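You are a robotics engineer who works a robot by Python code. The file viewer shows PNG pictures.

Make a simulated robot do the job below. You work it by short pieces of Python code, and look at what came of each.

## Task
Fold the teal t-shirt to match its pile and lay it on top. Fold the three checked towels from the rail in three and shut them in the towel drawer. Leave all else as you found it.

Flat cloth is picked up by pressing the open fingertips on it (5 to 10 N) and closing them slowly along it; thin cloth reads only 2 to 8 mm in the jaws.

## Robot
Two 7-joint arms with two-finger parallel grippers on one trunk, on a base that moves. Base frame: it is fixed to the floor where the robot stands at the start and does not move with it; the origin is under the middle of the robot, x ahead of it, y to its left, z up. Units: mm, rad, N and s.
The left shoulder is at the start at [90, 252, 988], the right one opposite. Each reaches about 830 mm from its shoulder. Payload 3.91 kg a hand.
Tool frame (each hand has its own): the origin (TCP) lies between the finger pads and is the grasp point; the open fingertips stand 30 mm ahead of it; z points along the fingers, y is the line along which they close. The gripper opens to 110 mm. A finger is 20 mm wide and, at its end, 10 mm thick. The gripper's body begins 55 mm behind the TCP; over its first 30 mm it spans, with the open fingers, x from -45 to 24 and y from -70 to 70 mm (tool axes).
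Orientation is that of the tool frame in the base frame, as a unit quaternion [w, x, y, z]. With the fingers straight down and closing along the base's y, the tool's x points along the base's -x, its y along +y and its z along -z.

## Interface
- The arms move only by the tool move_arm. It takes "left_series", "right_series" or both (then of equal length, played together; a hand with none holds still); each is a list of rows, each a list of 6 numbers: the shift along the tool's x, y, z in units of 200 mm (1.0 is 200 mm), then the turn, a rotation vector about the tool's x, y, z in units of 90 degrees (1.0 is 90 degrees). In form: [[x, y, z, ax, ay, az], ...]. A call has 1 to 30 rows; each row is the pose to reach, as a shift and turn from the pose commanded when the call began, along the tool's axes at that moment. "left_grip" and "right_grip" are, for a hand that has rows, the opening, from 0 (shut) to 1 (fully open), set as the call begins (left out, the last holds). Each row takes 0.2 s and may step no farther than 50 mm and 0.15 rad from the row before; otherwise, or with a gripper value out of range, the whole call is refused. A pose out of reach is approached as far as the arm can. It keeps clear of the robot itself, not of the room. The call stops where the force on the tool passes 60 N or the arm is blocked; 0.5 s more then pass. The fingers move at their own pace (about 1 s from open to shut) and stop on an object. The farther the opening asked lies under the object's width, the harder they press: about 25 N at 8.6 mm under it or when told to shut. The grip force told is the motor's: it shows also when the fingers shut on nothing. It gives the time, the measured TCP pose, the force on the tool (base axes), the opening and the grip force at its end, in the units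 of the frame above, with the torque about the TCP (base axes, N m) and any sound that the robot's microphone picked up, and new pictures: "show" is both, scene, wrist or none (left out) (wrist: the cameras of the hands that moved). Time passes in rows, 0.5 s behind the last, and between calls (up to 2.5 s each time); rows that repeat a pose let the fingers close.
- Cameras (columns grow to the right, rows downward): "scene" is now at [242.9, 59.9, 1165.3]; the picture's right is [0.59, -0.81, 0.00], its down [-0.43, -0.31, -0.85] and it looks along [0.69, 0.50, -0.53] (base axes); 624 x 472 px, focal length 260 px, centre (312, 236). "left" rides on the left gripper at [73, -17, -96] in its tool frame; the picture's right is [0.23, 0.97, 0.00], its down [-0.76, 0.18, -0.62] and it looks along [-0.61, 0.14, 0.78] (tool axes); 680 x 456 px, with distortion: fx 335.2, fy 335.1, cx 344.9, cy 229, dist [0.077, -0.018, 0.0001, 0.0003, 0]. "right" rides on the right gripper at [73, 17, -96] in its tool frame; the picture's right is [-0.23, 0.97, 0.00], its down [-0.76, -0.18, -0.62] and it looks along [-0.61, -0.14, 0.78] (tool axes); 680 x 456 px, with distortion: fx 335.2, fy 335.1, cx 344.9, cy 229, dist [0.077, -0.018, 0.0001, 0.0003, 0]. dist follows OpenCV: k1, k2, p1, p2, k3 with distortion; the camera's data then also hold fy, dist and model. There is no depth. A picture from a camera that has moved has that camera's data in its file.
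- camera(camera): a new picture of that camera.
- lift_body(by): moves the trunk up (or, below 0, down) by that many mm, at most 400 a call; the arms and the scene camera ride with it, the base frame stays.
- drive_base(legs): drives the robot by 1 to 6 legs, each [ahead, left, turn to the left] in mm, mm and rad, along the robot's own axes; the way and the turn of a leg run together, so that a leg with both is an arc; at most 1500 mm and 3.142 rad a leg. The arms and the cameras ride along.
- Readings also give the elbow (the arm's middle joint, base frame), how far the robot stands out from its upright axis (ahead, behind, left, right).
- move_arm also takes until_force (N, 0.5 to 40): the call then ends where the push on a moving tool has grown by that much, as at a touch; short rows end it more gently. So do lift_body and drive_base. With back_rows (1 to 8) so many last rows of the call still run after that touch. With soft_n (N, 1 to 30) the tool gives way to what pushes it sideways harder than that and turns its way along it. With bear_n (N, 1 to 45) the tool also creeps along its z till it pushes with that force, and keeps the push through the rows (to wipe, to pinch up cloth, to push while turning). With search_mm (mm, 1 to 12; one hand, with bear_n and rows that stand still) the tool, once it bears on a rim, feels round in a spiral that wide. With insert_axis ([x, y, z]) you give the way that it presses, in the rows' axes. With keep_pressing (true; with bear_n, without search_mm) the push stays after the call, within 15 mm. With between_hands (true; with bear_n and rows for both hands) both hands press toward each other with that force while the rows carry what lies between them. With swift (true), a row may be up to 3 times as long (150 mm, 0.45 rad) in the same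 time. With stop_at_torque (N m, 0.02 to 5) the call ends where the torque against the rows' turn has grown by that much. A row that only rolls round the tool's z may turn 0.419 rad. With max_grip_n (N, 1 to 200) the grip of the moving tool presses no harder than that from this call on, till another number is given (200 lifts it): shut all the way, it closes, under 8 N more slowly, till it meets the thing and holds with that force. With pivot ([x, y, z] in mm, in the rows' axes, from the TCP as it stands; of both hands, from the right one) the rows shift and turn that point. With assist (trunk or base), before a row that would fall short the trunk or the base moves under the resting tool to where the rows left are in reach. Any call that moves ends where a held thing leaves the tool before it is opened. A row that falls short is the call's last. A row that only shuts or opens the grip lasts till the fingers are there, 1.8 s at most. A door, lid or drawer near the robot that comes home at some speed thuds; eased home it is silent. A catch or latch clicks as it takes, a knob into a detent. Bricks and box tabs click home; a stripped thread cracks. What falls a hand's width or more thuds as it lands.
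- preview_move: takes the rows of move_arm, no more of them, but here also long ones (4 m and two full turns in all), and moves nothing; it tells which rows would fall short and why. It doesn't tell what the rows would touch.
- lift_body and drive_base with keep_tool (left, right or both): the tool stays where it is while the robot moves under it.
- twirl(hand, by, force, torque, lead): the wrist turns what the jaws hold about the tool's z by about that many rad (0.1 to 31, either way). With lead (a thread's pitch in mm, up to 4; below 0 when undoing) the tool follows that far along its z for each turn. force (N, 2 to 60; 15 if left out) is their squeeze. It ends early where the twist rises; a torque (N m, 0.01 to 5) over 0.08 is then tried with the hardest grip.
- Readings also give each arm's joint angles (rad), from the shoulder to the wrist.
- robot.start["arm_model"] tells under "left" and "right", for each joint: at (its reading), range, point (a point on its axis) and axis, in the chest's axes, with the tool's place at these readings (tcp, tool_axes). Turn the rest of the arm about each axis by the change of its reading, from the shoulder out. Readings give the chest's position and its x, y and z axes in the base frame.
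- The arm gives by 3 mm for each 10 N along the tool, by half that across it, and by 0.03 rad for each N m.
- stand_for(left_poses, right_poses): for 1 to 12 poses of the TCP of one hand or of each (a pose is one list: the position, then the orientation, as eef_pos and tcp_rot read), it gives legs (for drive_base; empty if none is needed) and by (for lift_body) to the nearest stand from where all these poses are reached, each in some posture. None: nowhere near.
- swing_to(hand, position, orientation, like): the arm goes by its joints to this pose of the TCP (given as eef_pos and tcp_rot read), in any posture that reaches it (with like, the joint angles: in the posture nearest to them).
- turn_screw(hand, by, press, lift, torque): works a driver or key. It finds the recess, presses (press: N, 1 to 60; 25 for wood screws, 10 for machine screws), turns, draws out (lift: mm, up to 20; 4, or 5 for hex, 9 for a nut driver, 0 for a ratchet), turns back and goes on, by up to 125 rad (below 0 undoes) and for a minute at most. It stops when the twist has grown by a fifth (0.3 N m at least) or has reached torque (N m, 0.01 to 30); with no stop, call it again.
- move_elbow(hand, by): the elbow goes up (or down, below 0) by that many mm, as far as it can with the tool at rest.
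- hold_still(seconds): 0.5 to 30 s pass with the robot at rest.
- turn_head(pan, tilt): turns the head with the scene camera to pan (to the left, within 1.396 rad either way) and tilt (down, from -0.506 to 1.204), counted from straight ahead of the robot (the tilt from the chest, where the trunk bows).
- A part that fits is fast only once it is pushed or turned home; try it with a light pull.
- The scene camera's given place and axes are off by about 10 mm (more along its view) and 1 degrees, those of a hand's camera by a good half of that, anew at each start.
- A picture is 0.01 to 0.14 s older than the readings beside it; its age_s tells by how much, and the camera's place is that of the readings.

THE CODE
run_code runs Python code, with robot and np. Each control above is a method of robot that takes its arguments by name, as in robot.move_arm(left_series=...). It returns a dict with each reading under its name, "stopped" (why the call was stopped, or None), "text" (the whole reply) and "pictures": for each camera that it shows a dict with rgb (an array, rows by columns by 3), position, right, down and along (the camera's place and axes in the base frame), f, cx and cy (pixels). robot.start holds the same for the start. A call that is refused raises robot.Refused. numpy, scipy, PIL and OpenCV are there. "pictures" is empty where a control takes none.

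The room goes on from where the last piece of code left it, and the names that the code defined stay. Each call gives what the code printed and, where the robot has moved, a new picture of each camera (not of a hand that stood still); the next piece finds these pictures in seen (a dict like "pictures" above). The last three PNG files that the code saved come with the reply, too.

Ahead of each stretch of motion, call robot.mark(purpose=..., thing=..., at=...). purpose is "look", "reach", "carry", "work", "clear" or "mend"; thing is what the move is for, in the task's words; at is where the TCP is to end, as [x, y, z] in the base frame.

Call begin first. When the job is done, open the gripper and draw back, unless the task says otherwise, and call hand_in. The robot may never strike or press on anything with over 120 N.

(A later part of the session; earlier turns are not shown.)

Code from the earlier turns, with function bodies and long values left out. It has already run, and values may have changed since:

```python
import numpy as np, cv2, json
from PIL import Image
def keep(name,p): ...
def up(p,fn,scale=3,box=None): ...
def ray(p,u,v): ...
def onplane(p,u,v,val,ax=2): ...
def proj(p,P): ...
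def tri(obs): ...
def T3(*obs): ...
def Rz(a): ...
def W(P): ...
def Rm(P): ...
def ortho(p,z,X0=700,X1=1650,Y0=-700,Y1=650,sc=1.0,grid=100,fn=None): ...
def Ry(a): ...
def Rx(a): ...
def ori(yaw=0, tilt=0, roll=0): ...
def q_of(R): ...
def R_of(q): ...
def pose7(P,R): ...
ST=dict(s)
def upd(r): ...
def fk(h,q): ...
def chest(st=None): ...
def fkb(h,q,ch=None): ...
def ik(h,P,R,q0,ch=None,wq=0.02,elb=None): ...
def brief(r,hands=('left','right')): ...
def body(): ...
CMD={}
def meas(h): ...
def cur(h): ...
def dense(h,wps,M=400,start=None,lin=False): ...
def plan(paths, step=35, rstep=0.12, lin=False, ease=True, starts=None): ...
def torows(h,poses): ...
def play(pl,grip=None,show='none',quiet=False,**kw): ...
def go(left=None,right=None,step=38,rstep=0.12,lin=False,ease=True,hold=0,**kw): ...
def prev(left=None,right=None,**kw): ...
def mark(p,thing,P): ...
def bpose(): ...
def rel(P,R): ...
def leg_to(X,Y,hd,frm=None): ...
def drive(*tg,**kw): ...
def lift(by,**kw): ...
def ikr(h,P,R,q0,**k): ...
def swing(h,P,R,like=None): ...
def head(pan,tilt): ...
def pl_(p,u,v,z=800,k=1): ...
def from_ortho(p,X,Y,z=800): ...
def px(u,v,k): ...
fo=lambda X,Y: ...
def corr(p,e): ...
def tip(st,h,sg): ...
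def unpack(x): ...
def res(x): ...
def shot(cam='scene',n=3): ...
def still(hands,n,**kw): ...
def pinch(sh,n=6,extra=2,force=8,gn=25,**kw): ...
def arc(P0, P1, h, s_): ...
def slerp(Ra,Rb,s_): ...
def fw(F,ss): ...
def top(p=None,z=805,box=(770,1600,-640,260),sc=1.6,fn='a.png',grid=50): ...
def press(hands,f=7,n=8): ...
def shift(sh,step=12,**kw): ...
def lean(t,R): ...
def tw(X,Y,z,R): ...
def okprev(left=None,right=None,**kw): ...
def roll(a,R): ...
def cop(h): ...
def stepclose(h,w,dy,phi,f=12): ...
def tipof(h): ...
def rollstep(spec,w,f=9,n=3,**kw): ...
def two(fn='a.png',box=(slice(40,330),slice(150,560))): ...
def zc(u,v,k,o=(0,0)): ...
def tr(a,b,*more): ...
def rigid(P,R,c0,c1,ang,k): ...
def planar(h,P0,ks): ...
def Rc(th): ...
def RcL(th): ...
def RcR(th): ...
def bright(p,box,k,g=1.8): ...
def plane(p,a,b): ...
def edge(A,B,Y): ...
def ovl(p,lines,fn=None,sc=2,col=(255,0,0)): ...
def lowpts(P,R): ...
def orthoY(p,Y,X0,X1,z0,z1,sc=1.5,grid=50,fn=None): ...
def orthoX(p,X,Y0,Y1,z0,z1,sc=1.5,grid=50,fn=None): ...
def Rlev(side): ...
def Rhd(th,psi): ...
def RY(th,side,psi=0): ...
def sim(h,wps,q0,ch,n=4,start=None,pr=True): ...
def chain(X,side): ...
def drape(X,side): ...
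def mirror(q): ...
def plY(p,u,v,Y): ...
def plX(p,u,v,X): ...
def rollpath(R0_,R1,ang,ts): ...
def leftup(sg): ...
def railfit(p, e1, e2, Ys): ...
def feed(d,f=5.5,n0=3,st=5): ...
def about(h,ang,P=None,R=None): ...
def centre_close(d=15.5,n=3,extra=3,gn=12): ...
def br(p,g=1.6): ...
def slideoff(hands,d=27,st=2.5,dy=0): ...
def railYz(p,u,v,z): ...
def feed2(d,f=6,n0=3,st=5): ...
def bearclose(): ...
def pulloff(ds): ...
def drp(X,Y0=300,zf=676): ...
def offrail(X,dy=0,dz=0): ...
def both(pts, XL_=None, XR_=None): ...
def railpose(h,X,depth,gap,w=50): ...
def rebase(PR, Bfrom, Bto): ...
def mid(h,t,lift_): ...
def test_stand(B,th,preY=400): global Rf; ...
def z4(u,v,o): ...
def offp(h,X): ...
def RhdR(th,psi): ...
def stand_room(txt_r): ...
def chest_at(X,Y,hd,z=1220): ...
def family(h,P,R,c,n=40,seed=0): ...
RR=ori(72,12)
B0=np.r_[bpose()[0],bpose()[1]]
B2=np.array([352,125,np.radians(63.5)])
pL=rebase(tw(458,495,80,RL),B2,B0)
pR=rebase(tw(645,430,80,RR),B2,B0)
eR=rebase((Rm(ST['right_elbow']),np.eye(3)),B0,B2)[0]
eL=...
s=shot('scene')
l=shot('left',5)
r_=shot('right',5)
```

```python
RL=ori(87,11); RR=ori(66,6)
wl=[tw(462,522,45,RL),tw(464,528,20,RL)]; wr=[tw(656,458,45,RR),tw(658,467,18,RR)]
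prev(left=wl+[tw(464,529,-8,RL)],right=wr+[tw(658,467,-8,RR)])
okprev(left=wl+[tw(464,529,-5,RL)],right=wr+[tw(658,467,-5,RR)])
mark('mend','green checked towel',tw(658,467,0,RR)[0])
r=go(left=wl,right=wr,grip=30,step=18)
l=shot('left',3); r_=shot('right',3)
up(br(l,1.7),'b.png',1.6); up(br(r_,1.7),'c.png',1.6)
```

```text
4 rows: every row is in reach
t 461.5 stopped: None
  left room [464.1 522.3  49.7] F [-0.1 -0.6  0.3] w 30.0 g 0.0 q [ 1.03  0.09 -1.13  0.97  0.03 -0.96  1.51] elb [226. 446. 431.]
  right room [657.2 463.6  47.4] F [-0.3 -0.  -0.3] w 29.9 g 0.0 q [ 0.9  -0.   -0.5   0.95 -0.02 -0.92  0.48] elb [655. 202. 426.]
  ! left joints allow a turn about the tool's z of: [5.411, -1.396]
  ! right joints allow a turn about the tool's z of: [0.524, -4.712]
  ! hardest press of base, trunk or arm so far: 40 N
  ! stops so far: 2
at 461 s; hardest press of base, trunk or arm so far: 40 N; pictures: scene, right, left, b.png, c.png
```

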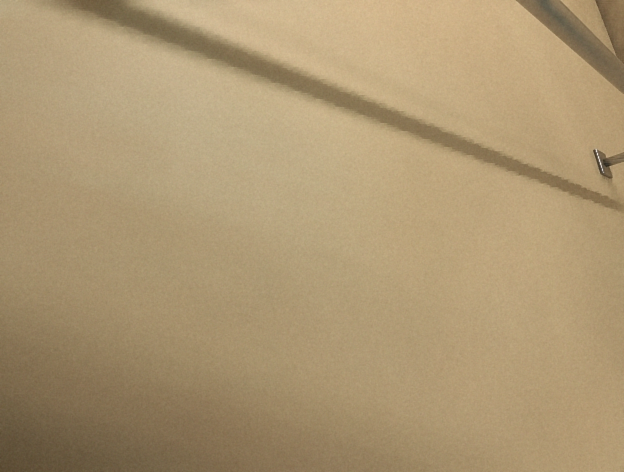

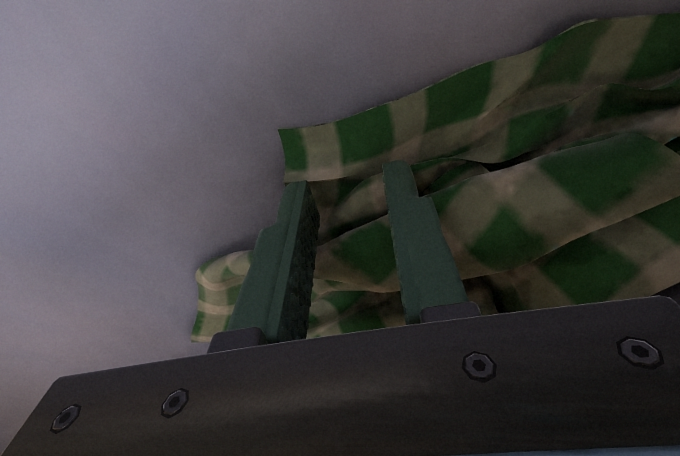

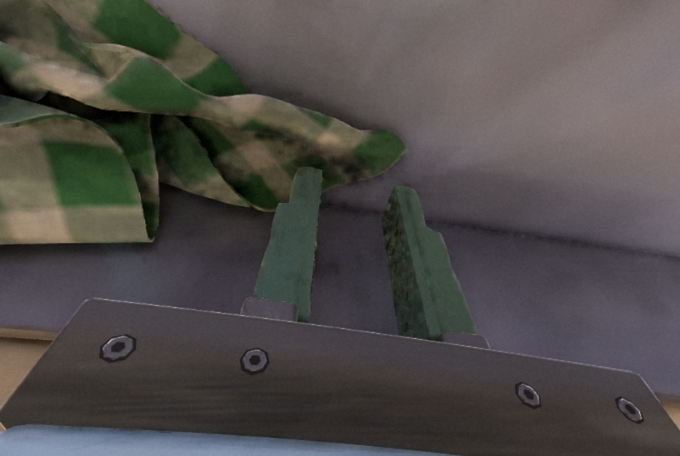

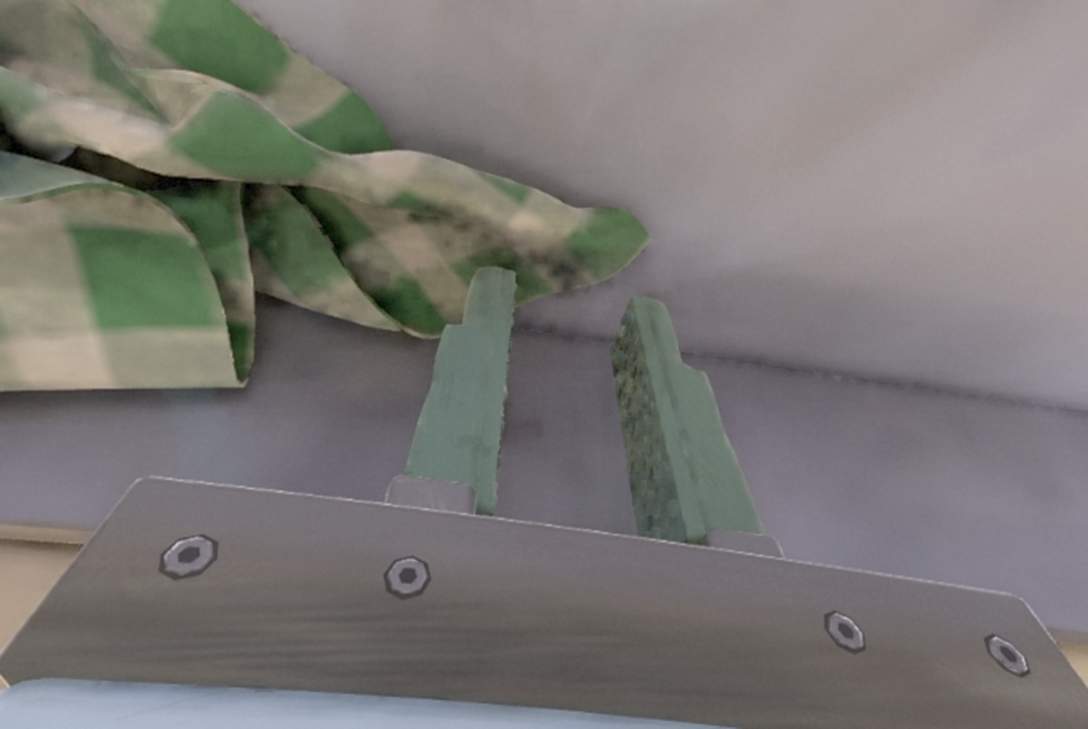

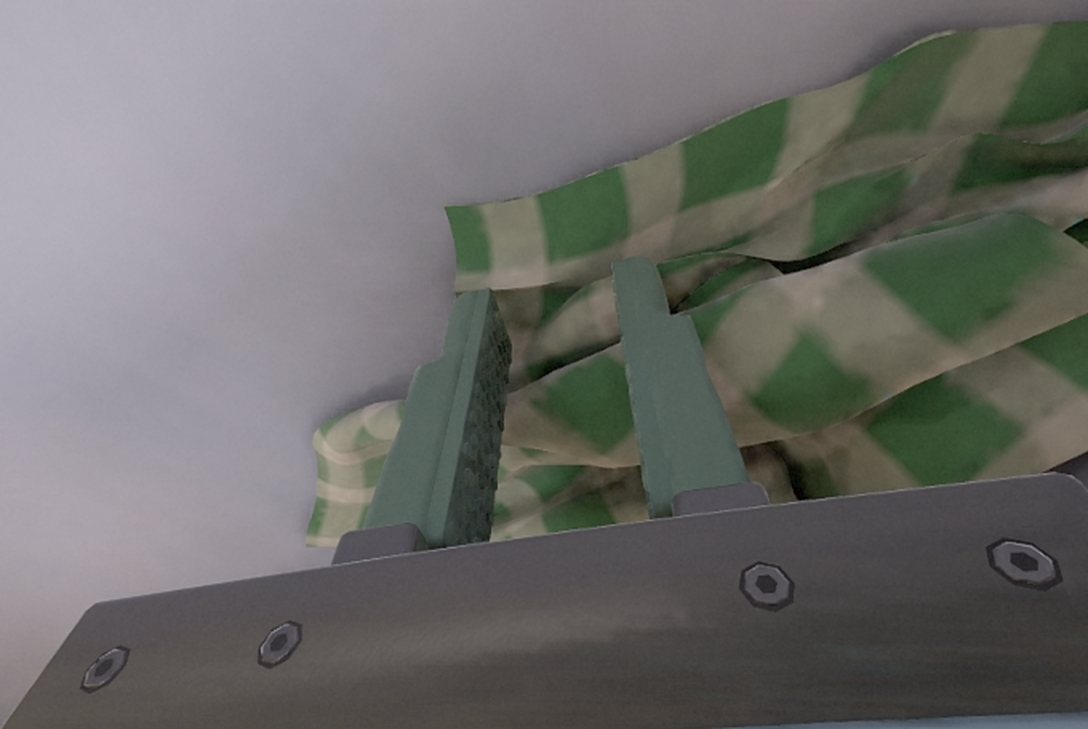

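```python
def padview(p,h,z,op,fn,sc=3,box=(220,60,480,260),P=None):
    P0,R=meas(h); T=P0+30*R[:,2] if P is None else np.array(P,float)
    T=T+R[:,2]*((z-T[2])/R[2,2])
    im=Image.fromarray(br(p,1.7)['rgb']).crop(box); im=np.array(im.resize((im.width*sc,im.height*sc),Image.LANCZOS))
    for sg in (1,-1):
        C=np.array([T+R[:,0]*x+R[:,1]*sg*y for x,y in((10,op/2),(10,op/2+10),(-10,op/2+10),(-10,op/2))])
        uv=(proj(p,W(C))-box[:2])*sc
        cv2.polylines(im,[uv.astype(np.int32)],True,(255,0,0),2)
    Image.fromarray(im).save(fn); return T
print(padview(l,'left',3,30,'a.png'),padview(r_,'right',3,30,'b.png'))
```

```text
[464.6956146  531.51244574   3.        ] [658.98920654 467.90681483   3.        ]
at 461 s; hardest press of base, trunk or arm so far: 40 N; pictures: a.png, b.png
```

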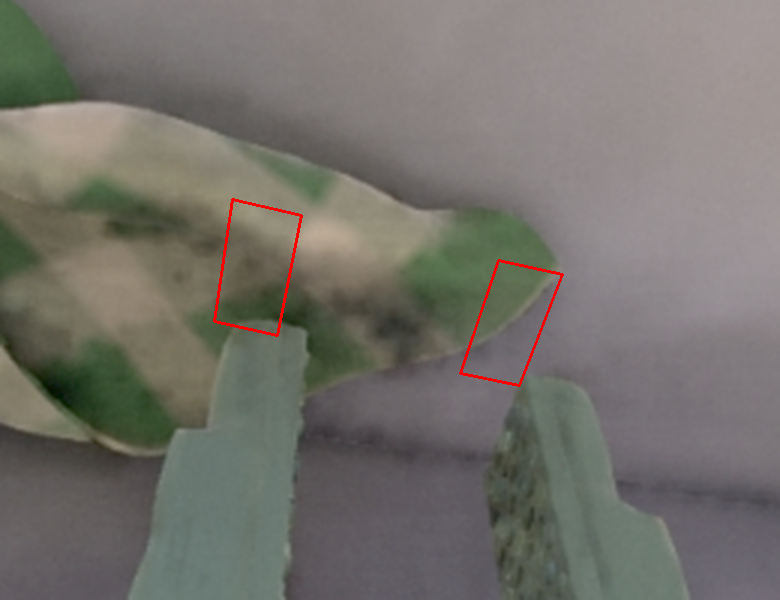

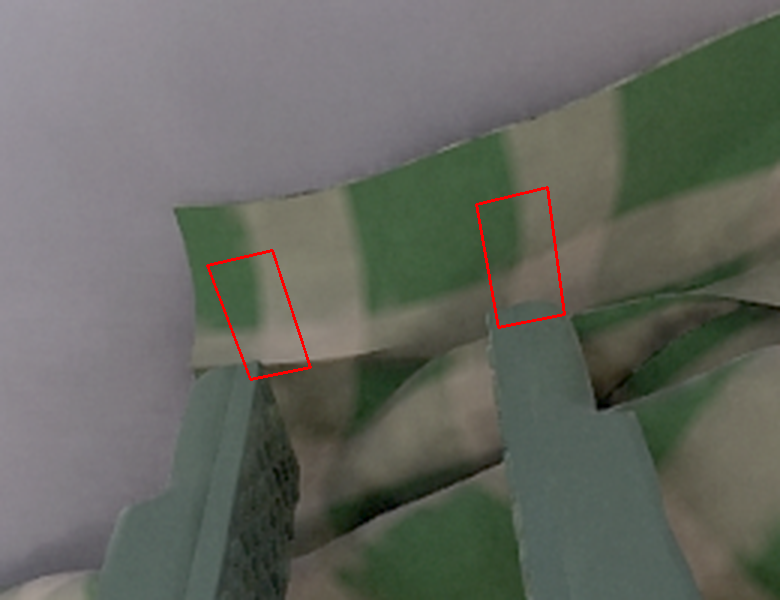

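```python
r=go(left=[tw(466,525,9,RL)],right=[tw(658,464,9,RR)],step=8,quiet=True)
r=press(('left','right'),f=7,n=6); brief(r)
print(tipof('left'),tipof('right'))
if min(ST['left_contact_force'][2],ST['right_contact_force'][2])>3.5:
    r=pinch({'left':[0,0],'right':[0,0]},n=6,extra=2,force=7)
l=shot('left',3); r_=shot('right',3)
up(br(l,1.7),'b.png',1.6); up(br(r_,1.7),'c.png',1.6)
```

```text
t 464.4 stopped: None
  left room [466.6 521.1  32.5] F [-1.  -1.7  7.1] w 29.9 g 0.1 q [ 1.04  0.04 -1.13  0.82  0.02 -0.87  1.51] elb [245. 442. 432.]
  right room [656.5 461.5  32.5] F [ 0.4 -2.3  5.1] w 29.9 g 0.0 q [ 0.93 -0.02 -0.5   0.84 -0.02 -0.84  0.48] elb [653. 215. 428.]
  ! left joints allow a turn about the tool's z of: [5.236, -1.222]
  ! right joints allow a turn about the tool's z of: [0.698, -4.538]
  ! hardest press of base, trunk or arm so far: 40 N
  ! stops so far: 2
t 464.4 stopped: None
  left room [466.6 521.1  32.5] F [-1.  -1.7  7.1] w 29.9 g 0.1 q [ 1.04  0.04 -1.13  0.82  0.02 -0.87  1.51] elb [245. 442. 432.]
  right room [656.5 461.5  32.5] F [ 0.4 -2.3  5.1] w 29.9 g 0.0 q [ 0.93 -0.02 -0.5   0.84 -0.02 -0.84  0.48] elb [653. 215. 428.]
  ! left joints allow a turn about the tool's z of: [5.236, -1.222]
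  ! right joints allow a turn about the tool's z of: [0.698, -4.538]
  ! hardest press of base, trunk or arm so far: 40 N
  ! stops so far: 2
[466.99945465 526.82455225   3.05712034] [657.74159735 464.24712475   2.65279122]
t 471.0 stopped: None
  left room [467.1 521.3  32.5] F [0.1 0.3 5.1] w 1.0 g 1.7 q [ 1.04  0.03 -1.12  0.82  0.01 -0.87  1.51] elb [245. 442. 432.]
  right room [657.1 462.4  32.1] F [-1.4 -2.6  8.3] w 2.3 g 2.6 q [ 0.93 -0.03 -0.5   0.83 -0.03 -0.84  0.48] elb [653. 216. 428.]
  ! left joints allow a turn about the tool's z of: [5.236, -1.222]
  ! right joints allow a turn about the tool's z of: [0.698, -4.538]
  ! hardest press of base, trunk or arm so far: 40 N
  ! stops so far: 2
at 471 s; hardest press of base, trunk or arm so far: 40 N; pictures: scene, right, left, b.png, c.png
```

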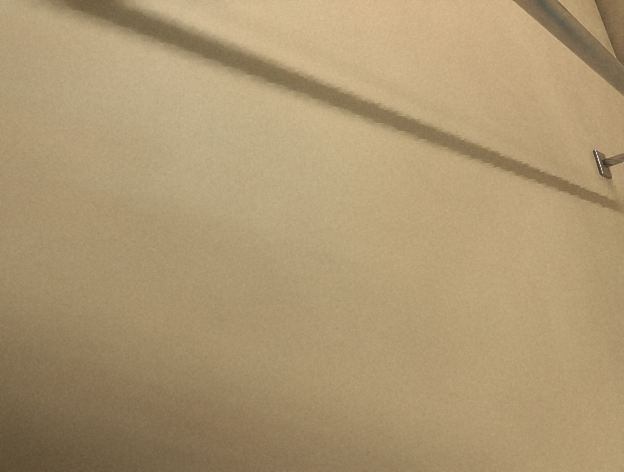

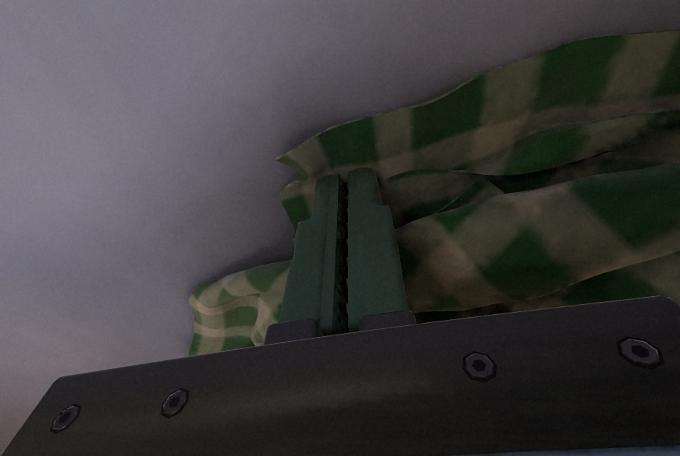

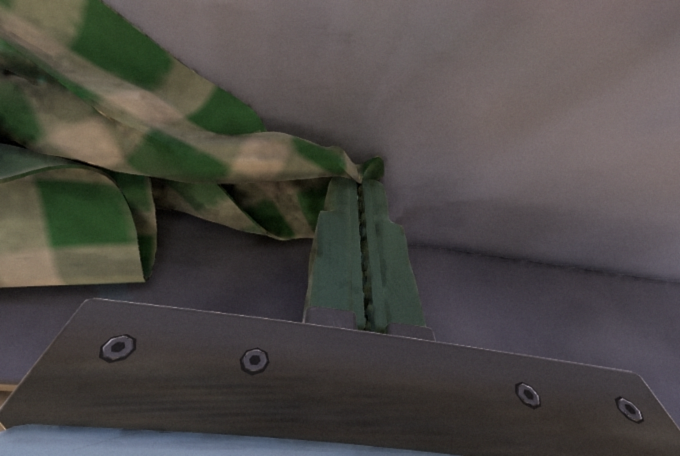

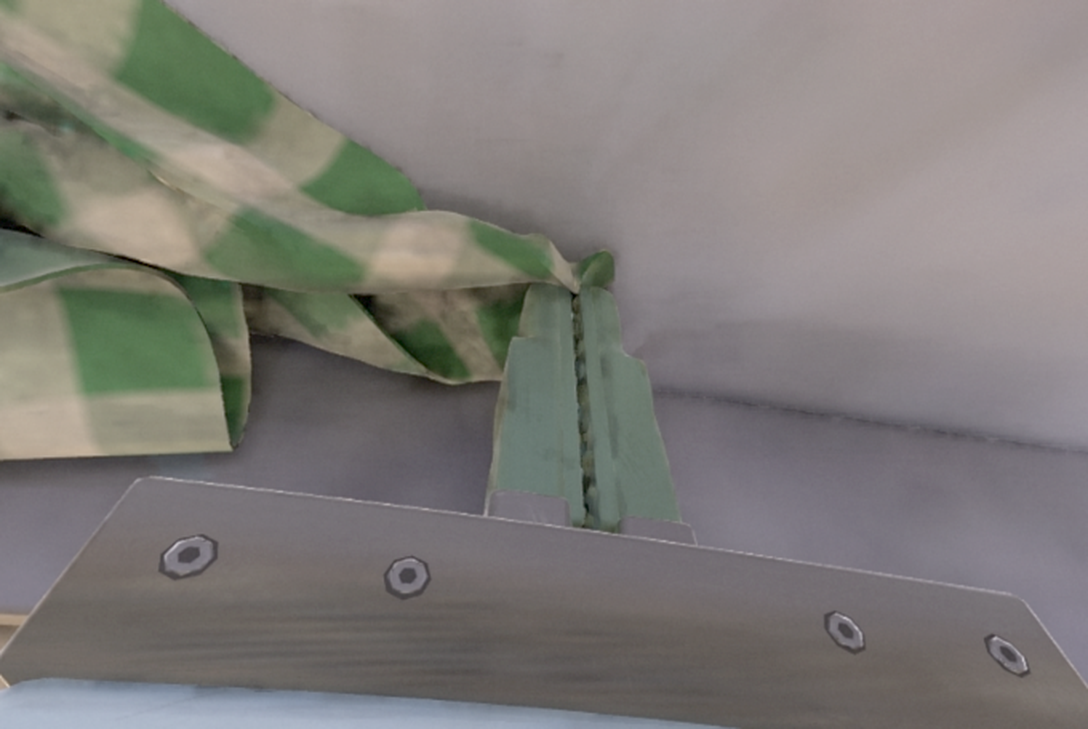

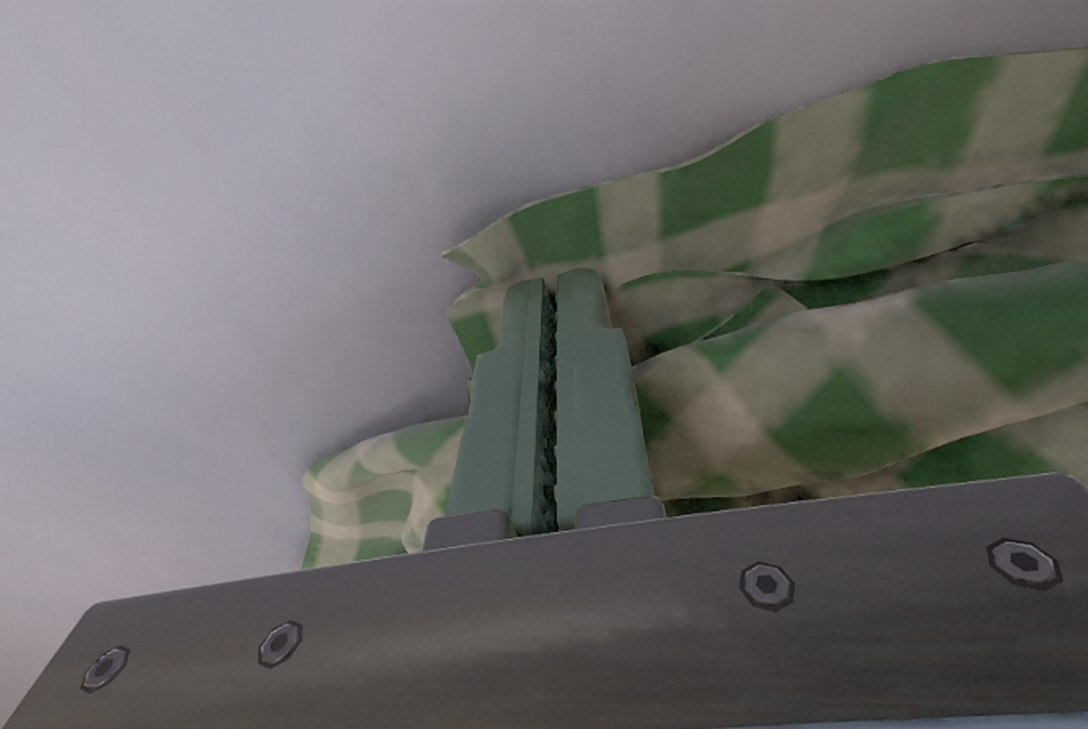

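```python
r=still(('left','right'),2,grip=0,max_grip_n=200,bear_n=6)
for h in ('left','right'): CMD[h]=(meas(h)[0],CMD[h][1])
wl=[tw(465,522,25,RL),tw(458,495,75,RL)]; wr=[tw(658,461,25,RR),tw(655,432,75,RR)]
mark('mend','green checked towel',wr[-1][0])
r=go(left=wl,right=wr,step=14)
l=shot('left',3); r_=shot('right',3)
up(br(l,1.7),'b.png',1.6); up(br(r_,1.7),'c.png',1.6)
```

```text
t 471.6 stopped: None
  left room [467.1 521.3  32.5] F [-0.  -0.2  5.9] w 1.0 g 1.8 q [ 1.04  0.04 -1.12  0.82  0.01 -0.87  1.51] elb [245. 442. 432.]
  right room [657.2 462.2  32.2] F [-1.  -0.8  5.7] w 2.3 g 3.1 q [ 0.93 -0.03 -0.5   0.83 -0.03 -0.84  0.48] elb [653. 214. 428.]
  ! left joints allow a turn about the tool's z of: [5.236, -1.222]
  ! right joints allow a turn about the tool's z of: [0.698, -4.538]
  ! hardest press of base, trunk or arm so far: 40 N
  ! stops so far: 2
t 472.6 stopped: stopped in row 3 (left hand): the held thing left the tool; the commanded pose is now the measured one
  left room [461.8 513.5  58.9] F [ 0.2 -0.2  0.5] w 0.2 g 0.0 q [ 0.99  0.12 -1.11  1.05  0.   -1.    1.51] elb [213. 439. 429.]
  right room [657.  454.3  60.1] F [-0.4 -0.3 -0.2] w 1.4 g 24.9 q [ 0.84  0.02 -0.5   1.07 -0.03 -0.98  0.48] elb [654. 182. 423.]
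  ! left joints allow a turn about the tool's z of: [5.411, -1.047]
  ! right joints allow a turn about the tool's z of: [0.524, -4.887]
  ! hardest press of base, trunk or arm so far: 40 N
  ! stops so far: 2
  ! stopped in row 3 (left hand): the held thing left the tool; the commanded pose is now the measured one
at 473 s; hardest press of base, trunk or arm so far: 40 N; pictures: scene, right, left, b.png, c.png
```

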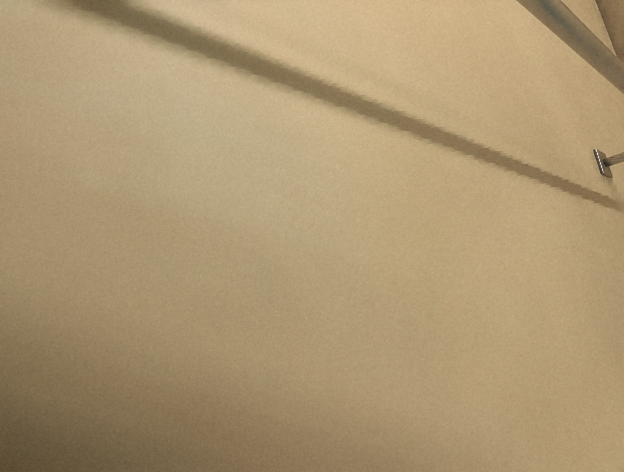

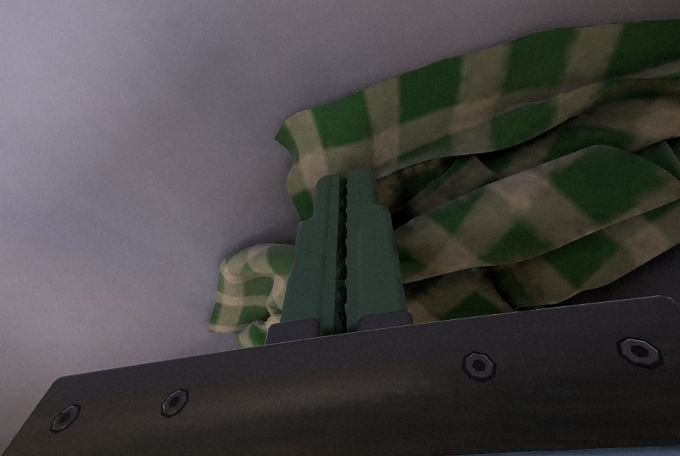

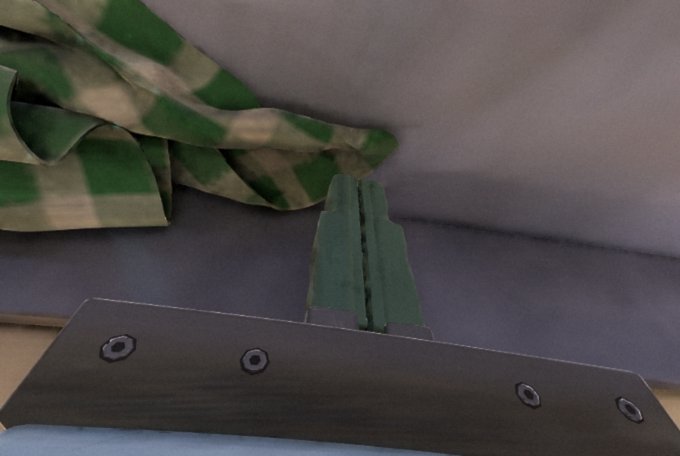

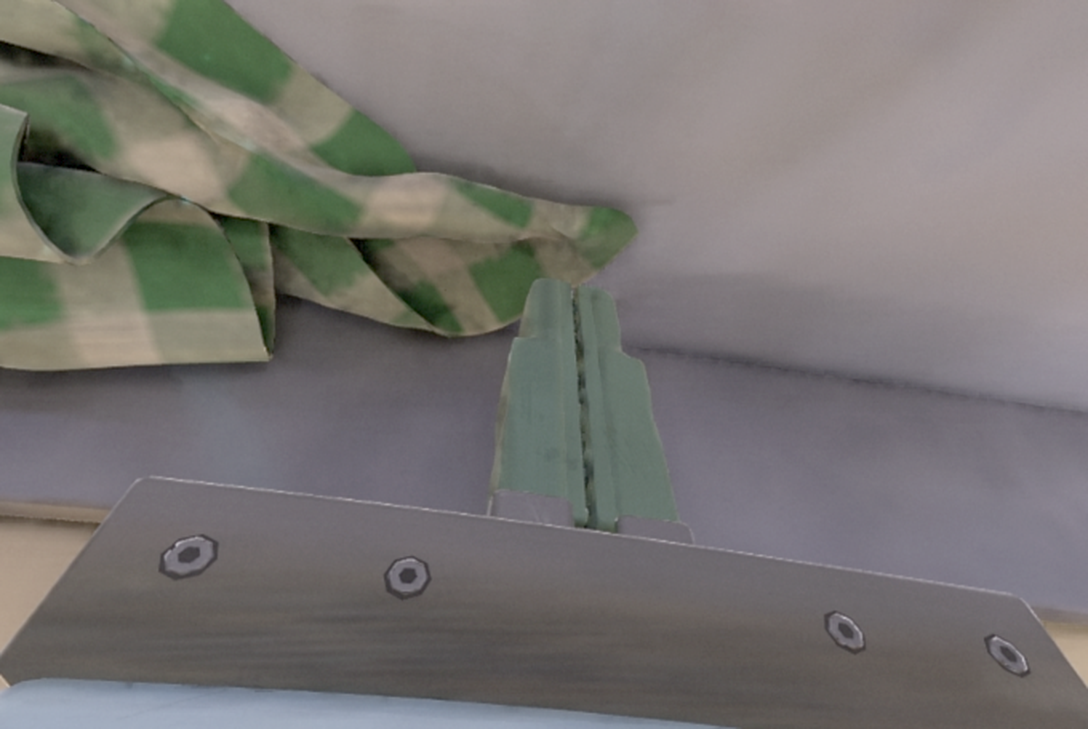

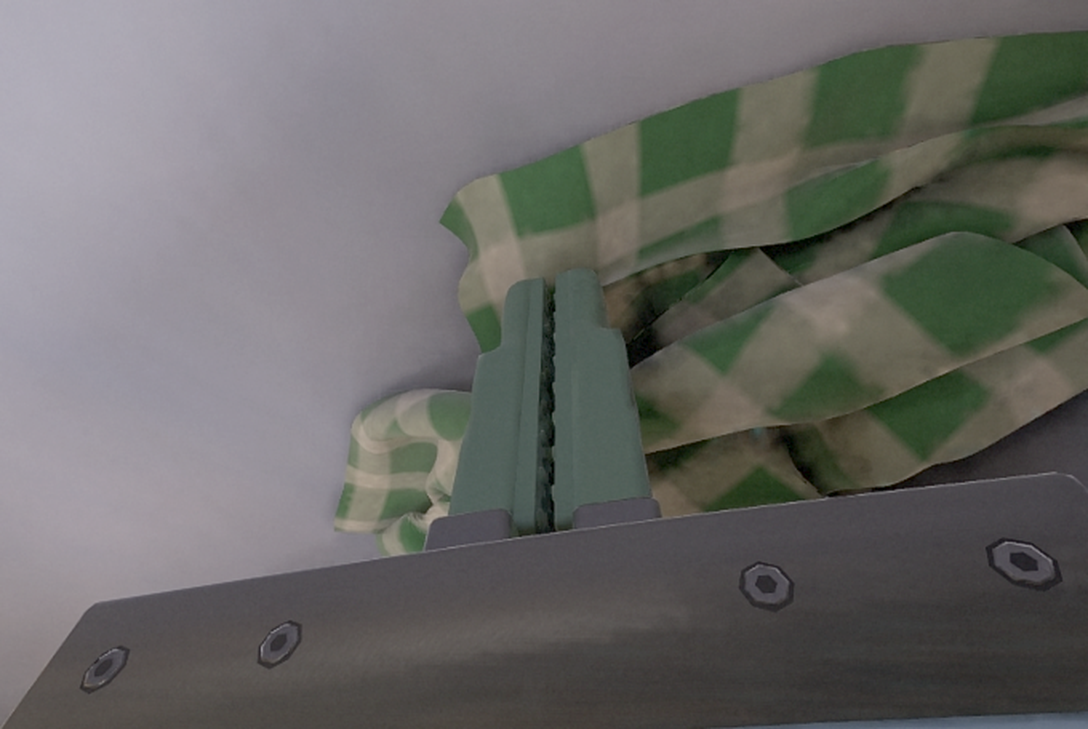

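```python
wl=[tw(450,490,85,RL)]; wr=[tw(650,435,90,RR),tw(630,420,170,RR)]
okprev(left=[wl[0],wl[0]],right=wr)
mark('mend','green checked towel',wr[-1][0])
r=go(left=[tw(455,503,60,RL),wl[0]],right=wr,step=20,grip={'left':32})
if not r['stopped']:
    mark('mend','green checked towel',[540,190,200])
    drive((262,-110,np.radians(58)))
r_=shot('right',3); l=shot('left',3)
up(br(l,1.5),'b.png',1.4); up(br(r_,1.5),'c.png',1.4)
```

```text
t 475.4 stopped: None
  left room [449.1 484.8 114.5] F [-0.1 -0.2  0.2] w 32.3 g 0.0 q [ 0.9   0.23 -1.1   1.42 -0.04 -1.23  1.53] elb [166. 428. 427.]
  right room [629.2 417.6 199.9] F [ 0.2 -0.9 -0.5] w 1.4 g 25.1 q [ 0.61  0.13 -0.54  1.81 -0.06 -1.46  0.53] elb [651.  94. 427.]
  ! left joints allow a turn about the tool's z of: [5.585, -0.175]
  ! right joints allow a turn about the tool's z of: [0.0, -5.236]
  ! hardest press of base, trunk or arm so far: 40 N
  ! stops so far: 2
t 477.9 stopped: None
  left room [393.2 238.8 114.7] F [-0.2 -0.1  0.5] w 32.3 g 0.0 q [ 0.89  0.23 -1.1   1.42 -0.04 -1.23  1.53] elb [105. 211. 427.]
  right room [566.  155.6 199.9] F [ 0.1 -0.2 -0.5] w 1.4 g 25.3 q [ 0.63  0.17 -0.59  1.8  -0.03 -1.46  0.58] elb [ 571. -168.  427.]
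  ! hardest press of base, trunk or arm so far: 40 N
  ! stops so far: 2
base room [ 265. -105.    0.] 1.014 chest [336.  11. 771.] pitch 47.7 out [420.0, 310.0, 380.0, 360.0] [-22.0, 492.0] [0.0, -0.25]
at 478 s; hardest press of base, trunk or arm so far: 40 N; pictures: scene, right, left, b.png, c.png
```

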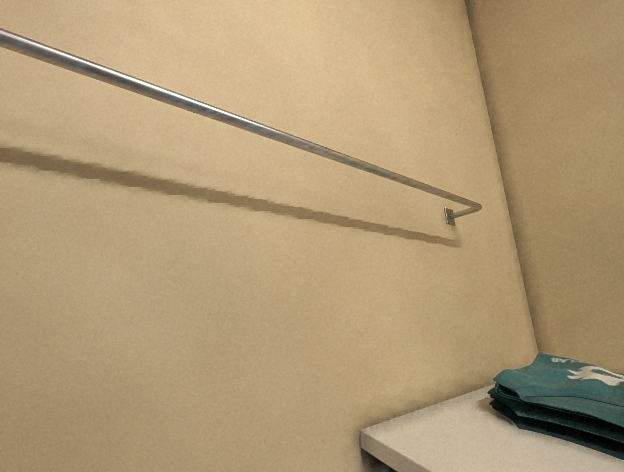

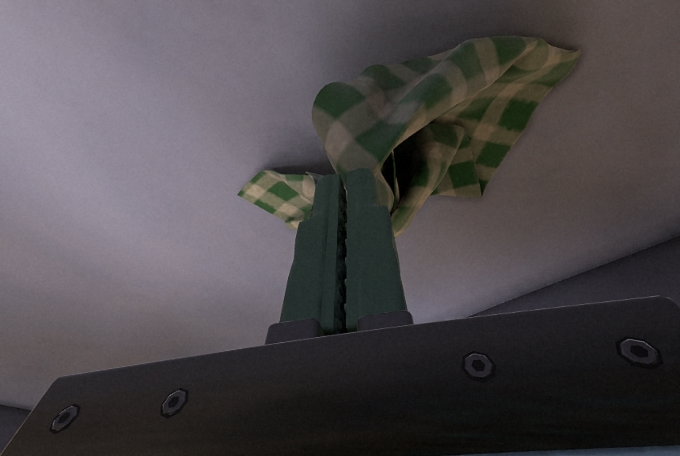

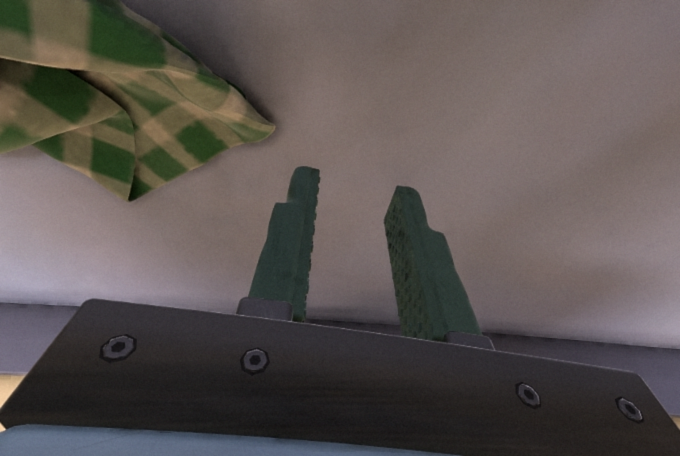

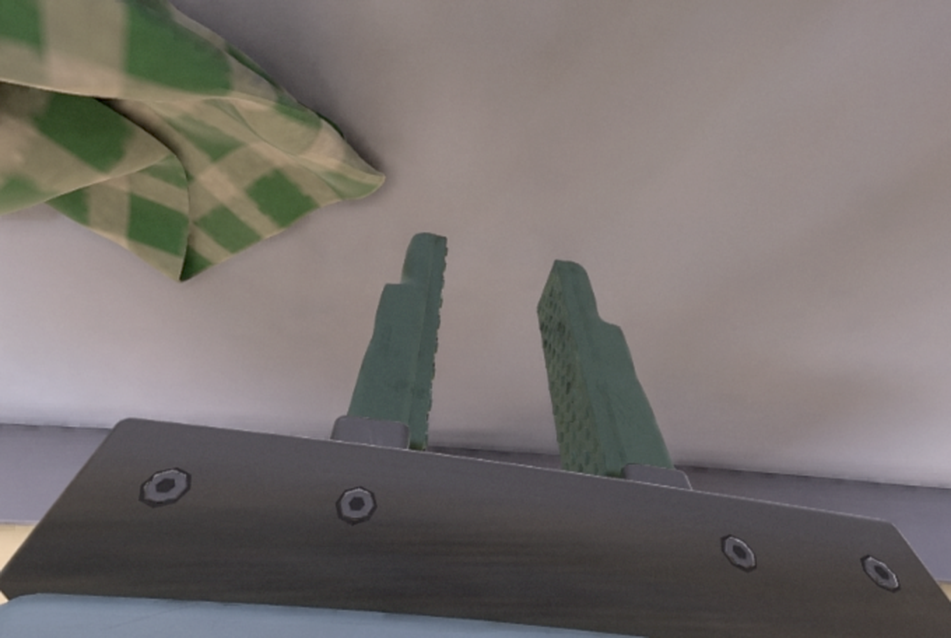

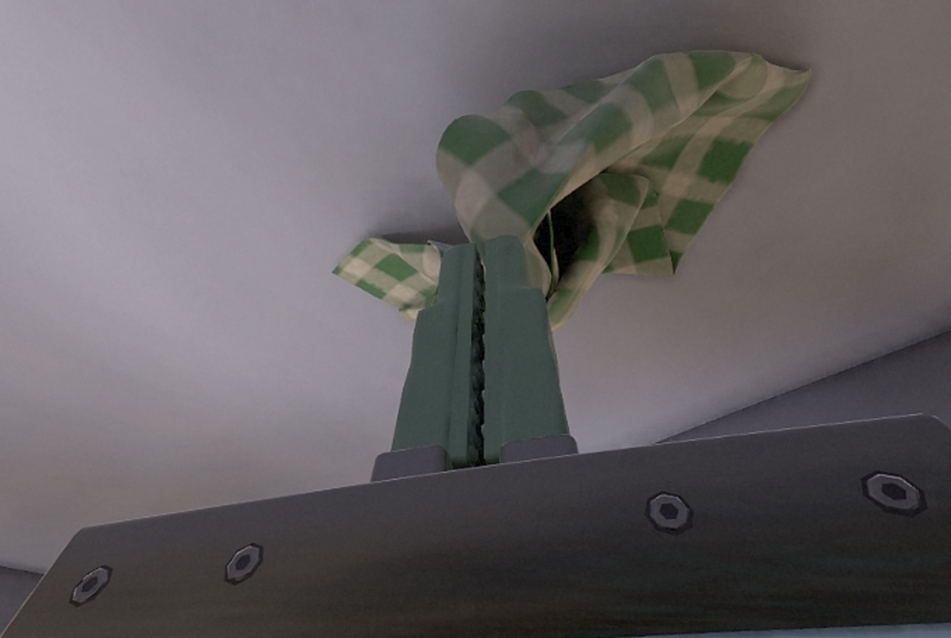

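```python
mark('mend','green checked towel',cur('right')[0]+[0,0,480])
r=lift(400)
if not r['stopped']:
    r=lift(float(1250-ST['chest position'][2]))
print(tipof('left'),tipof('right'))
```

```text
t 483.5 stopped: None
  left room [392.4 236.8 513.9] F [-0.1 -0.1  0. ] w 32.3 g 0.1 q [ 0.72  0.16 -1.15  1.17  0.16 -1.14  1.47] elb [114. 181. 846.]
  right room [564.9 153.7 598.3] F [ 0.3 -0.2 -0.4] w 1.4 g 25.4 q [ 0.43  0.02 -0.43  1.55 -0.02 -1.44  0.39] elb [ 515. -166.  827.]
  ! hardest press of base, trunk or arm so far: 40 N
  ! stops so far: 2
base room [ 261. -106.    0.] 1.009 chest [ 283.  -75. 1169.] pitch 24.4 out [420.0, 280.0, 360.0, 320.0] [-422.0, 92.0] [0.0, -0.25]
t 485.2 stopped: None
  left room [392.3 235.9 593.7] F [-0.1 -0.2  0.3] w 32.3 g 0.1 q [ 0.38 -0.08 -0.62  0.94 -0.12 -1.05  1.08] elb [141.  91. 932.]
  right room [564.4 153.2 679.1] F [ 0.5 -0.4 -0.2] w 1.4 g 24.7 q [ 0.28 -0.06 -0.34  1.36 -0.04 -1.39  0.31] elb [ 492. -161.  924.]
  ! hardest press of base, trunk or arm so far: 40 N
  ! stops so far: 2
base room [ 261. -106.    0.] 1.009 chest [ 258. -114. 1254.] pitch 9.7 out [420.0, 280.0, 310.0, 310.0] [-503.0, 11.0] [0.0, -0.25]
[393.33628585 241.55338295 564.25497268] [565.92383392 155.90115629 649.25857788]
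at 485 s; hardest press of base, trunk or arm so far: 40 N; pictures: scene, right, left
```

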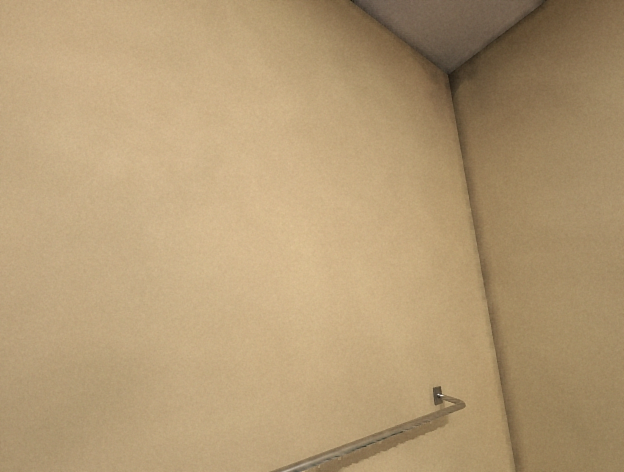

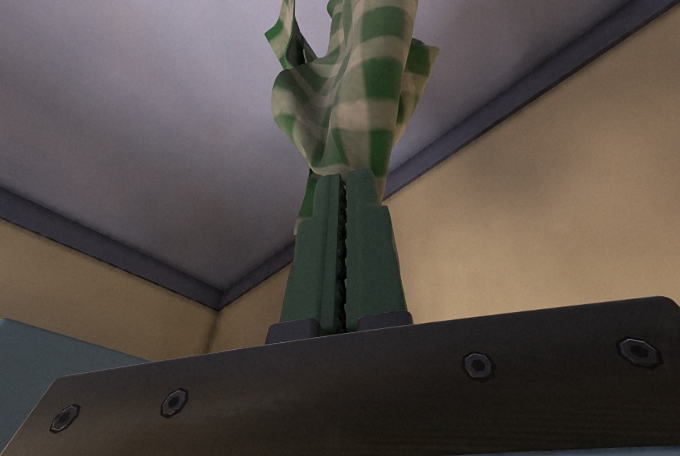

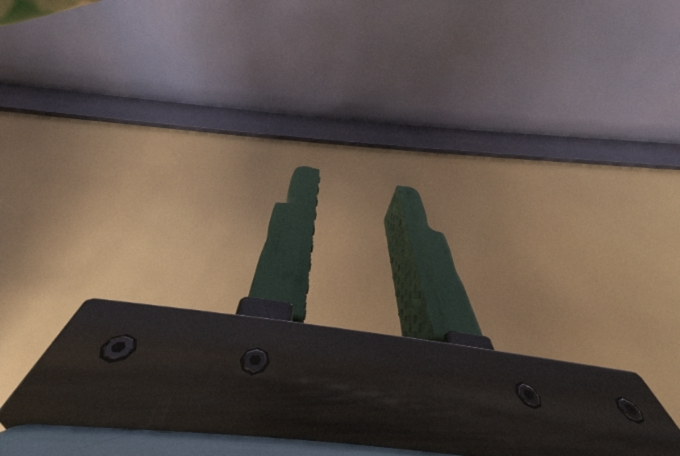

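```python
B0=np.r_[bpose()[0],bpose()[1]]; S0=np.array([400,-285,0.0])
ch=(np.array(ST['chest position']),np.array(ST['chest axes']).T); c0=chest_at(400,-285,0,1252)
for th,psi in ((20,40),(15,50),(25,55)):
    Rh=RhdR(th,psi); G=np.array([745,280,713.]); zt=Rh[:,2]
    I=tw(650,60,770,Rh); print(th,psi,zt.round(2))
    q=sim('left',[rebase(I,S0,B0)],ST['left_joint angles'],ch,n=14,start=cur('left'))[-1]
    T=G+15*zt
    sim('left',[tw(*(T-90*zt),Rh),tw(*T,Rh),tw(*(T-[140,0,0]),Rh),tw(*(T-[280,0,0]),Rh),tw(*(T-[410,0,0]),Rh)],q,c0,start=I,n=6)
HR=tw(900,-400,1335,ori(10,70))
hr=rebase(HR,S0,B0)
mid=rebase(tw(860,-420,1000,ori(5,40)),S0,B0)
sim('right',[mid,hr],ST['right_joint angles'],ch,n=10,start=cur('right'));
```

```text
20 40 [ 0.72  0.64 -0.26]
l [102. 289. 770.] [-0.53 -0.15 -0.02  1.93 -1.57 -0.66  2.98] 7.9 0.09 elb [  -3. -150.  979.] wr [141.  90. 849.]
l [691. 232. 733.] [-0.19 -0.22  0.64  1.67 -1.57 -0.04  2.98] 4.9 0.06 elb [321. -88. 933.] wr [537.  93. 806.]
l [756. 290. 709.] [ 0.02 -0.05  0.68  1.39 -1.57 -0.03  2.98] 6.0 0.07 elb [389. -32. 916.] wr [602. 150. 785.]
l [616. 290. 709.] [-0.02 -0.28  1.15  1.47 -1.2   0.48  2.45] 0.0 0.0 elb [ 365. -100.  925.] wr [457. 148. 767.]
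l [476. 290. 709.] [-0.2  -0.3   1.3   1.42 -1.05  0.73  2.43] 0.0 0.0 elb [ 303. -105.  943.] wr [317. 148. 767.]
l [346. 290. 709.] [-0.34 -0.24  1.43  1.19 -0.91  1.    2.37] 0.0 0.0 elb [256. -82. 960.] wr [187. 148. 767.]
15 50 [ 0.62  0.77 -0.17]
l [102. 289. 770.] [-0.44 -0.12 -0.12  1.88 -1.57 -0.94  2.98] 15.6 0.17 elb [   4. -127.  964.] wr [177.  99. 846.]
l [698. 223. 725.] [-0.14 -0.24  0.56  1.64 -1.57 -0.28  2.98] 12.8 0.16 elb [339. -97. 930.] wr [571.  61. 803.]
l [754. 291. 711.] [ 0.07 -0.1   0.67  1.4  -1.57 -0.21  2.98] 13.1 0.15 elb [404. -48. 915.] wr [623. 128. 788.]
l [614. 291. 711.] [ 0.19 -0.36  1.4   1.4  -1.08  0.57  2.2 ] 0.0 0.0 elb [ 426. -123.  927.] wr [478. 123. 747.]
l [474. 291. 711.] [-0.03 -0.36  1.48  1.39 -0.98  0.76  2.3 ] 0.0 0.0 elb [ 352. -123.  933.] wr [338. 123. 747.]
l [344. 291. 711.] [-0.21 -0.28  1.59  1.18 -0.87  1.    2.32] 0.0 0.0 elb [294. -98. 945.] wr [208. 123. 747.]
25 55 [ 0.52  0.82 -0.24]
l [102. 289. 770.] [-0.38 -0.05 -0.21  1.79 -1.57 -1.15  2.98] 3.0 0.03 elb [  -3. -103.  952.] wr [195.  99. 830.]
l [706. 219. 731.] [-0.16 -0.11  0.34  1.58 -1.57 -0.62  2.98] 2.8 0.03 elb [334. -60. 926.] wr [594.  39. 793.]
l [753. 292. 709.] [ 0.05 -0.01  0.49  1.33 -1.57 -0.48  2.98] 4.9 0.05 elb [401. -23. 915.] wr [641. 113. 777.]
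l [613. 292. 709.] [-0.21 -0.18  0.7   1.59 -1.57 -0.26  2.98] 8.6 0.11 elb [312. -74. 934.] wr [508. 116. 789.]
l [473. 292. 709.] [-0.2  -0.38  1.19  1.5  -0.62  0.44  1.95] 0.0 0.0 elb [ 311. -131.  947.] wr [359. 112. 763.]
l [343. 292. 709.] [-0.37 -0.34  1.27  1.33 -0.54  0.68  2.03] 0.0 0.0 elb [ 256. -116.  969.] wr [229. 112. 763.]
r [ 621.  211. 1000.] [ 0.45 -0.02 -0.36  2.23 -0.11 -1.83  0.22] 0.0 0.0 elb [ 530. -120.  939.] wr [ 556.   86. 1168.]
r [ 625.  256. 1335.] [ 1.14 -0.38 -0.14  2.21 -0.26 -1.98 -0.12] 0.0 0.0 elb [ 518.   66. 1103.] wr [ 547.   65. 1410.]
at 485 s; hardest press of base, trunk or arm so far: 40 N; pictures: none, as the robot has not moved
```

```python
for fn,th,psi in ((RhdR,35,45),(RhdR,32,60),(Rhd,25,50),(Rhd,30,60),(Rhd,20,40)):
    Rh=fn(th,psi); zt=Rh[:,2]
    I=tw(660,120,760,Rh); print(fn.__name__,th,psi,zt.round(2))
    q=sim('left',[rebase(I,S0,B0)],ST['left_joint angles'],ch,n=14,start=cur('left'))[-1]
    T=G+13*zt
    sim('left',[tw(*(T-80*zt),Rh),tw(*T,Rh),tw(*(T-[140,0,0]),Rh),tw(*(T-[280,0,0]),Rh),tw(*(T-[410,0,0]),Rh)],q,c0,start=I,n=6)
```

```text
RhdR 35 45 [ 0.58  0.71 -0.41]
l [ 57. 330. 760.] [-0.44  0.02 -0.02  1.91 -1.24 -0.87  2.69] 0.0 0.0 elb [ -39. -100.  960.] wr [121. 139. 849.]
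l [706. 233. 740.] [-0.3   0.22  0.13  1.73 -1.01 -0.75  2.67] 0.0 0.0 elb [296.  43. 947.] wr [579.  77. 829.]
l [753. 289. 708.] [-0.11  0.3   0.15  1.43 -1.02 -0.63  2.76] 0.0 0.0 elb [357.  69. 936.] wr [625. 134. 797.]
l [613. 289. 708.] [-0.46  0.19  0.31  1.62 -1.24 -0.5   2.98] 0.0 0.0 elb [248.  39. 970.] wr [485. 134. 797.]
l [473. 289. 708.] [-0.29 -0.36  1.14  1.61 -1.25  0.38  2.51] 0.0 0.0 elb [ 283. -123.  957.] wr [345. 134. 797.]
l [343. 289. 708.] [-0.39 -0.34  1.35  1.43 -1.04  0.68  2.35] 0.0 0.0 elb [ 250. -118.  973.] wr [215. 134. 797.]
RhdR 32 60 [ 0.42  0.87 -0.26]
l [ 57. 330. 760.] [-0.29  0.08 -0.19  1.73 -1.39 -1.26  2.89] 0.0 0.0 elb [-28. -55. 940.] wr [169. 149. 818.]
l [717. 222. 731.] [-0.13  0.22 -0.06  1.51 -1.24 -1.1   2.94] 0.0 0.0 elb [349.  39. 930.] wr [623.  31. 789.]
l [751. 291. 710.] [ 0.03  0.19  0.16  1.26 -1.36 -0.85  2.98] 0.0 0.0 elb [398.  34. 922.] wr [657. 101. 768.]
l [611. 291. 710.] [-0.25 -0.1   0.53  1.55 -1.57 -0.52  2.98] 3.5 0.04 elb [303. -50. 935.] wr [522. 102. 778.]
l [471. 291. 710.] [-0.42 -0.29  0.81  1.7  -1.57 -0.21  2.98] 12.1 0.15 elb [ 251. -109.  969.] wr [396. 107. 803.]
l [341. 291. 710.] [-0.43 -0.36  1.14  1.41 -0.25  0.52  1.69] 0.0 0.0 elb [ 244. -125.  979.] wr [247. 101. 768.]
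Rhd 25 50 [ 0.58  0.77 -0.27]
l [ 57. 330. 760.] [ 0.17  0.78 -1.21  1.79 -0.77 -1.85  0.31] 0.0 0.0 elb [-121.  160.  995.] wr [131. 132. 820.]
l [706. 229. 731.] [ 0.22  0.9  -1.14  1.58 -0.67 -1.56  0.45] 0.0 0.0 elb [ 440.  212. 1022.] wr [578.  60. 791.]
l [753. 290. 709.] [ 0.32  0.88 -1.12  1.31 -0.65 -1.33  0.51] 0.0 0.0 elb [ 463.  206. 1019.] wr [624. 121. 769.]
l [613. 290. 709.] [ 0.05  1.   -1.18  1.51 -0.73 -1.52  0.72] 0.0 0.0 elb [ 403.  232. 1046.] wr [484. 121. 769.]
l [473. 290. 709.] [-0.19  1.01 -1.26  1.5  -0.82 -1.68  0.96] 0.0 0.0 elb [ 355.  233. 1057.] wr [344. 121. 769.]
l [343. 290. 709.] [-0.37  0.91 -1.32  1.32 -0.87 -1.78  1.21] 0.0 0.0 elb [ 305.  211. 1051.] wr [214. 121. 769.]
Rhd 30 60 [ 0.43  0.87 -0.25]
l [ 57. 330. 760.] [ 0.23  0.7  -1.19  1.72 -0.67 -1.99  0.21] 0.0 0.0 elb [-93. 163. 980.] wr [167. 148. 815.]
l [716. 222. 730.] [ 0.3   0.79 -1.12  1.5  -0.57 -1.69  0.3 ] 0.0 0.0 elb [461. 186. 999.] wr [621.  31. 785.]
l [751. 291. 710.] [ 0.37  0.8  -1.1   1.25 -0.54 -1.45  0.35] 0.0 0.0 elb [ 479.  186. 1003.] wr [655. 101. 765.]
l [611. 291. 710.] [ 0.09  0.94 -1.14  1.49 -0.59 -1.63  0.56] 0.0 0.0 elb [ 412.  220. 1030.] wr [515. 101. 765.]
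l [471. 291. 710.] [-0.15  0.97 -1.21  1.53 -0.66 -1.75  0.82] 0.0 0.0 elb [ 359.  226. 1046.] wr [375. 101. 765.]
l [341. 291. 710.] [-0.35  0.9  -1.27  1.39 -0.72 -1.81  1.07] 0.0 0.0 elb [ 310.  210. 1046.] wr [245. 101. 765.]
Rhd 20 40 [ 0.72  0.64 -0.26]
l [ 57. 330. 760.] [ 0.1   0.86 -1.2   1.81 -0.91 -1.7   0.43] 0.0 0.0 elb [-146.  155. 1011.] wr [ 92. 121. 818.]
l [697. 237. 731.] [ 0.14  0.98 -1.15  1.58 -0.83 -1.43  0.64] 0.0 0.0 elb [ 422.  229. 1041.] wr [538.  96. 788.]
l [754. 288. 710.] [ 0.26  0.93 -1.13  1.31 -0.82 -1.21  0.7 ] 0.0 0.0 elb [ 450.  218. 1030.] wr [596. 147. 767.]
l [614. 288. 710.] [-0.    1.03 -1.19  1.47 -0.91 -1.43  0.89] 0.0 0.0 elb [ 395.  239. 1056.] wr [456. 147. 767.]
l [474. 288. 710.] [-0.23  1.01 -1.27  1.42 -1.   -1.63  1.11] 0.0 0.0 elb [ 347.  235. 1062.] wr [316. 147. 767.]
l [344. 288. 710.] [-0.41  0.88 -1.33  1.19 -1.06 -1.76  1.35] 0.0 0.0 elb [ 295.  206. 1050.] wr [186. 147. 767.]
at 485 s; hardest press of base, trunk or arm so far: 40 N; pictures: none, as the robot has not moved
```

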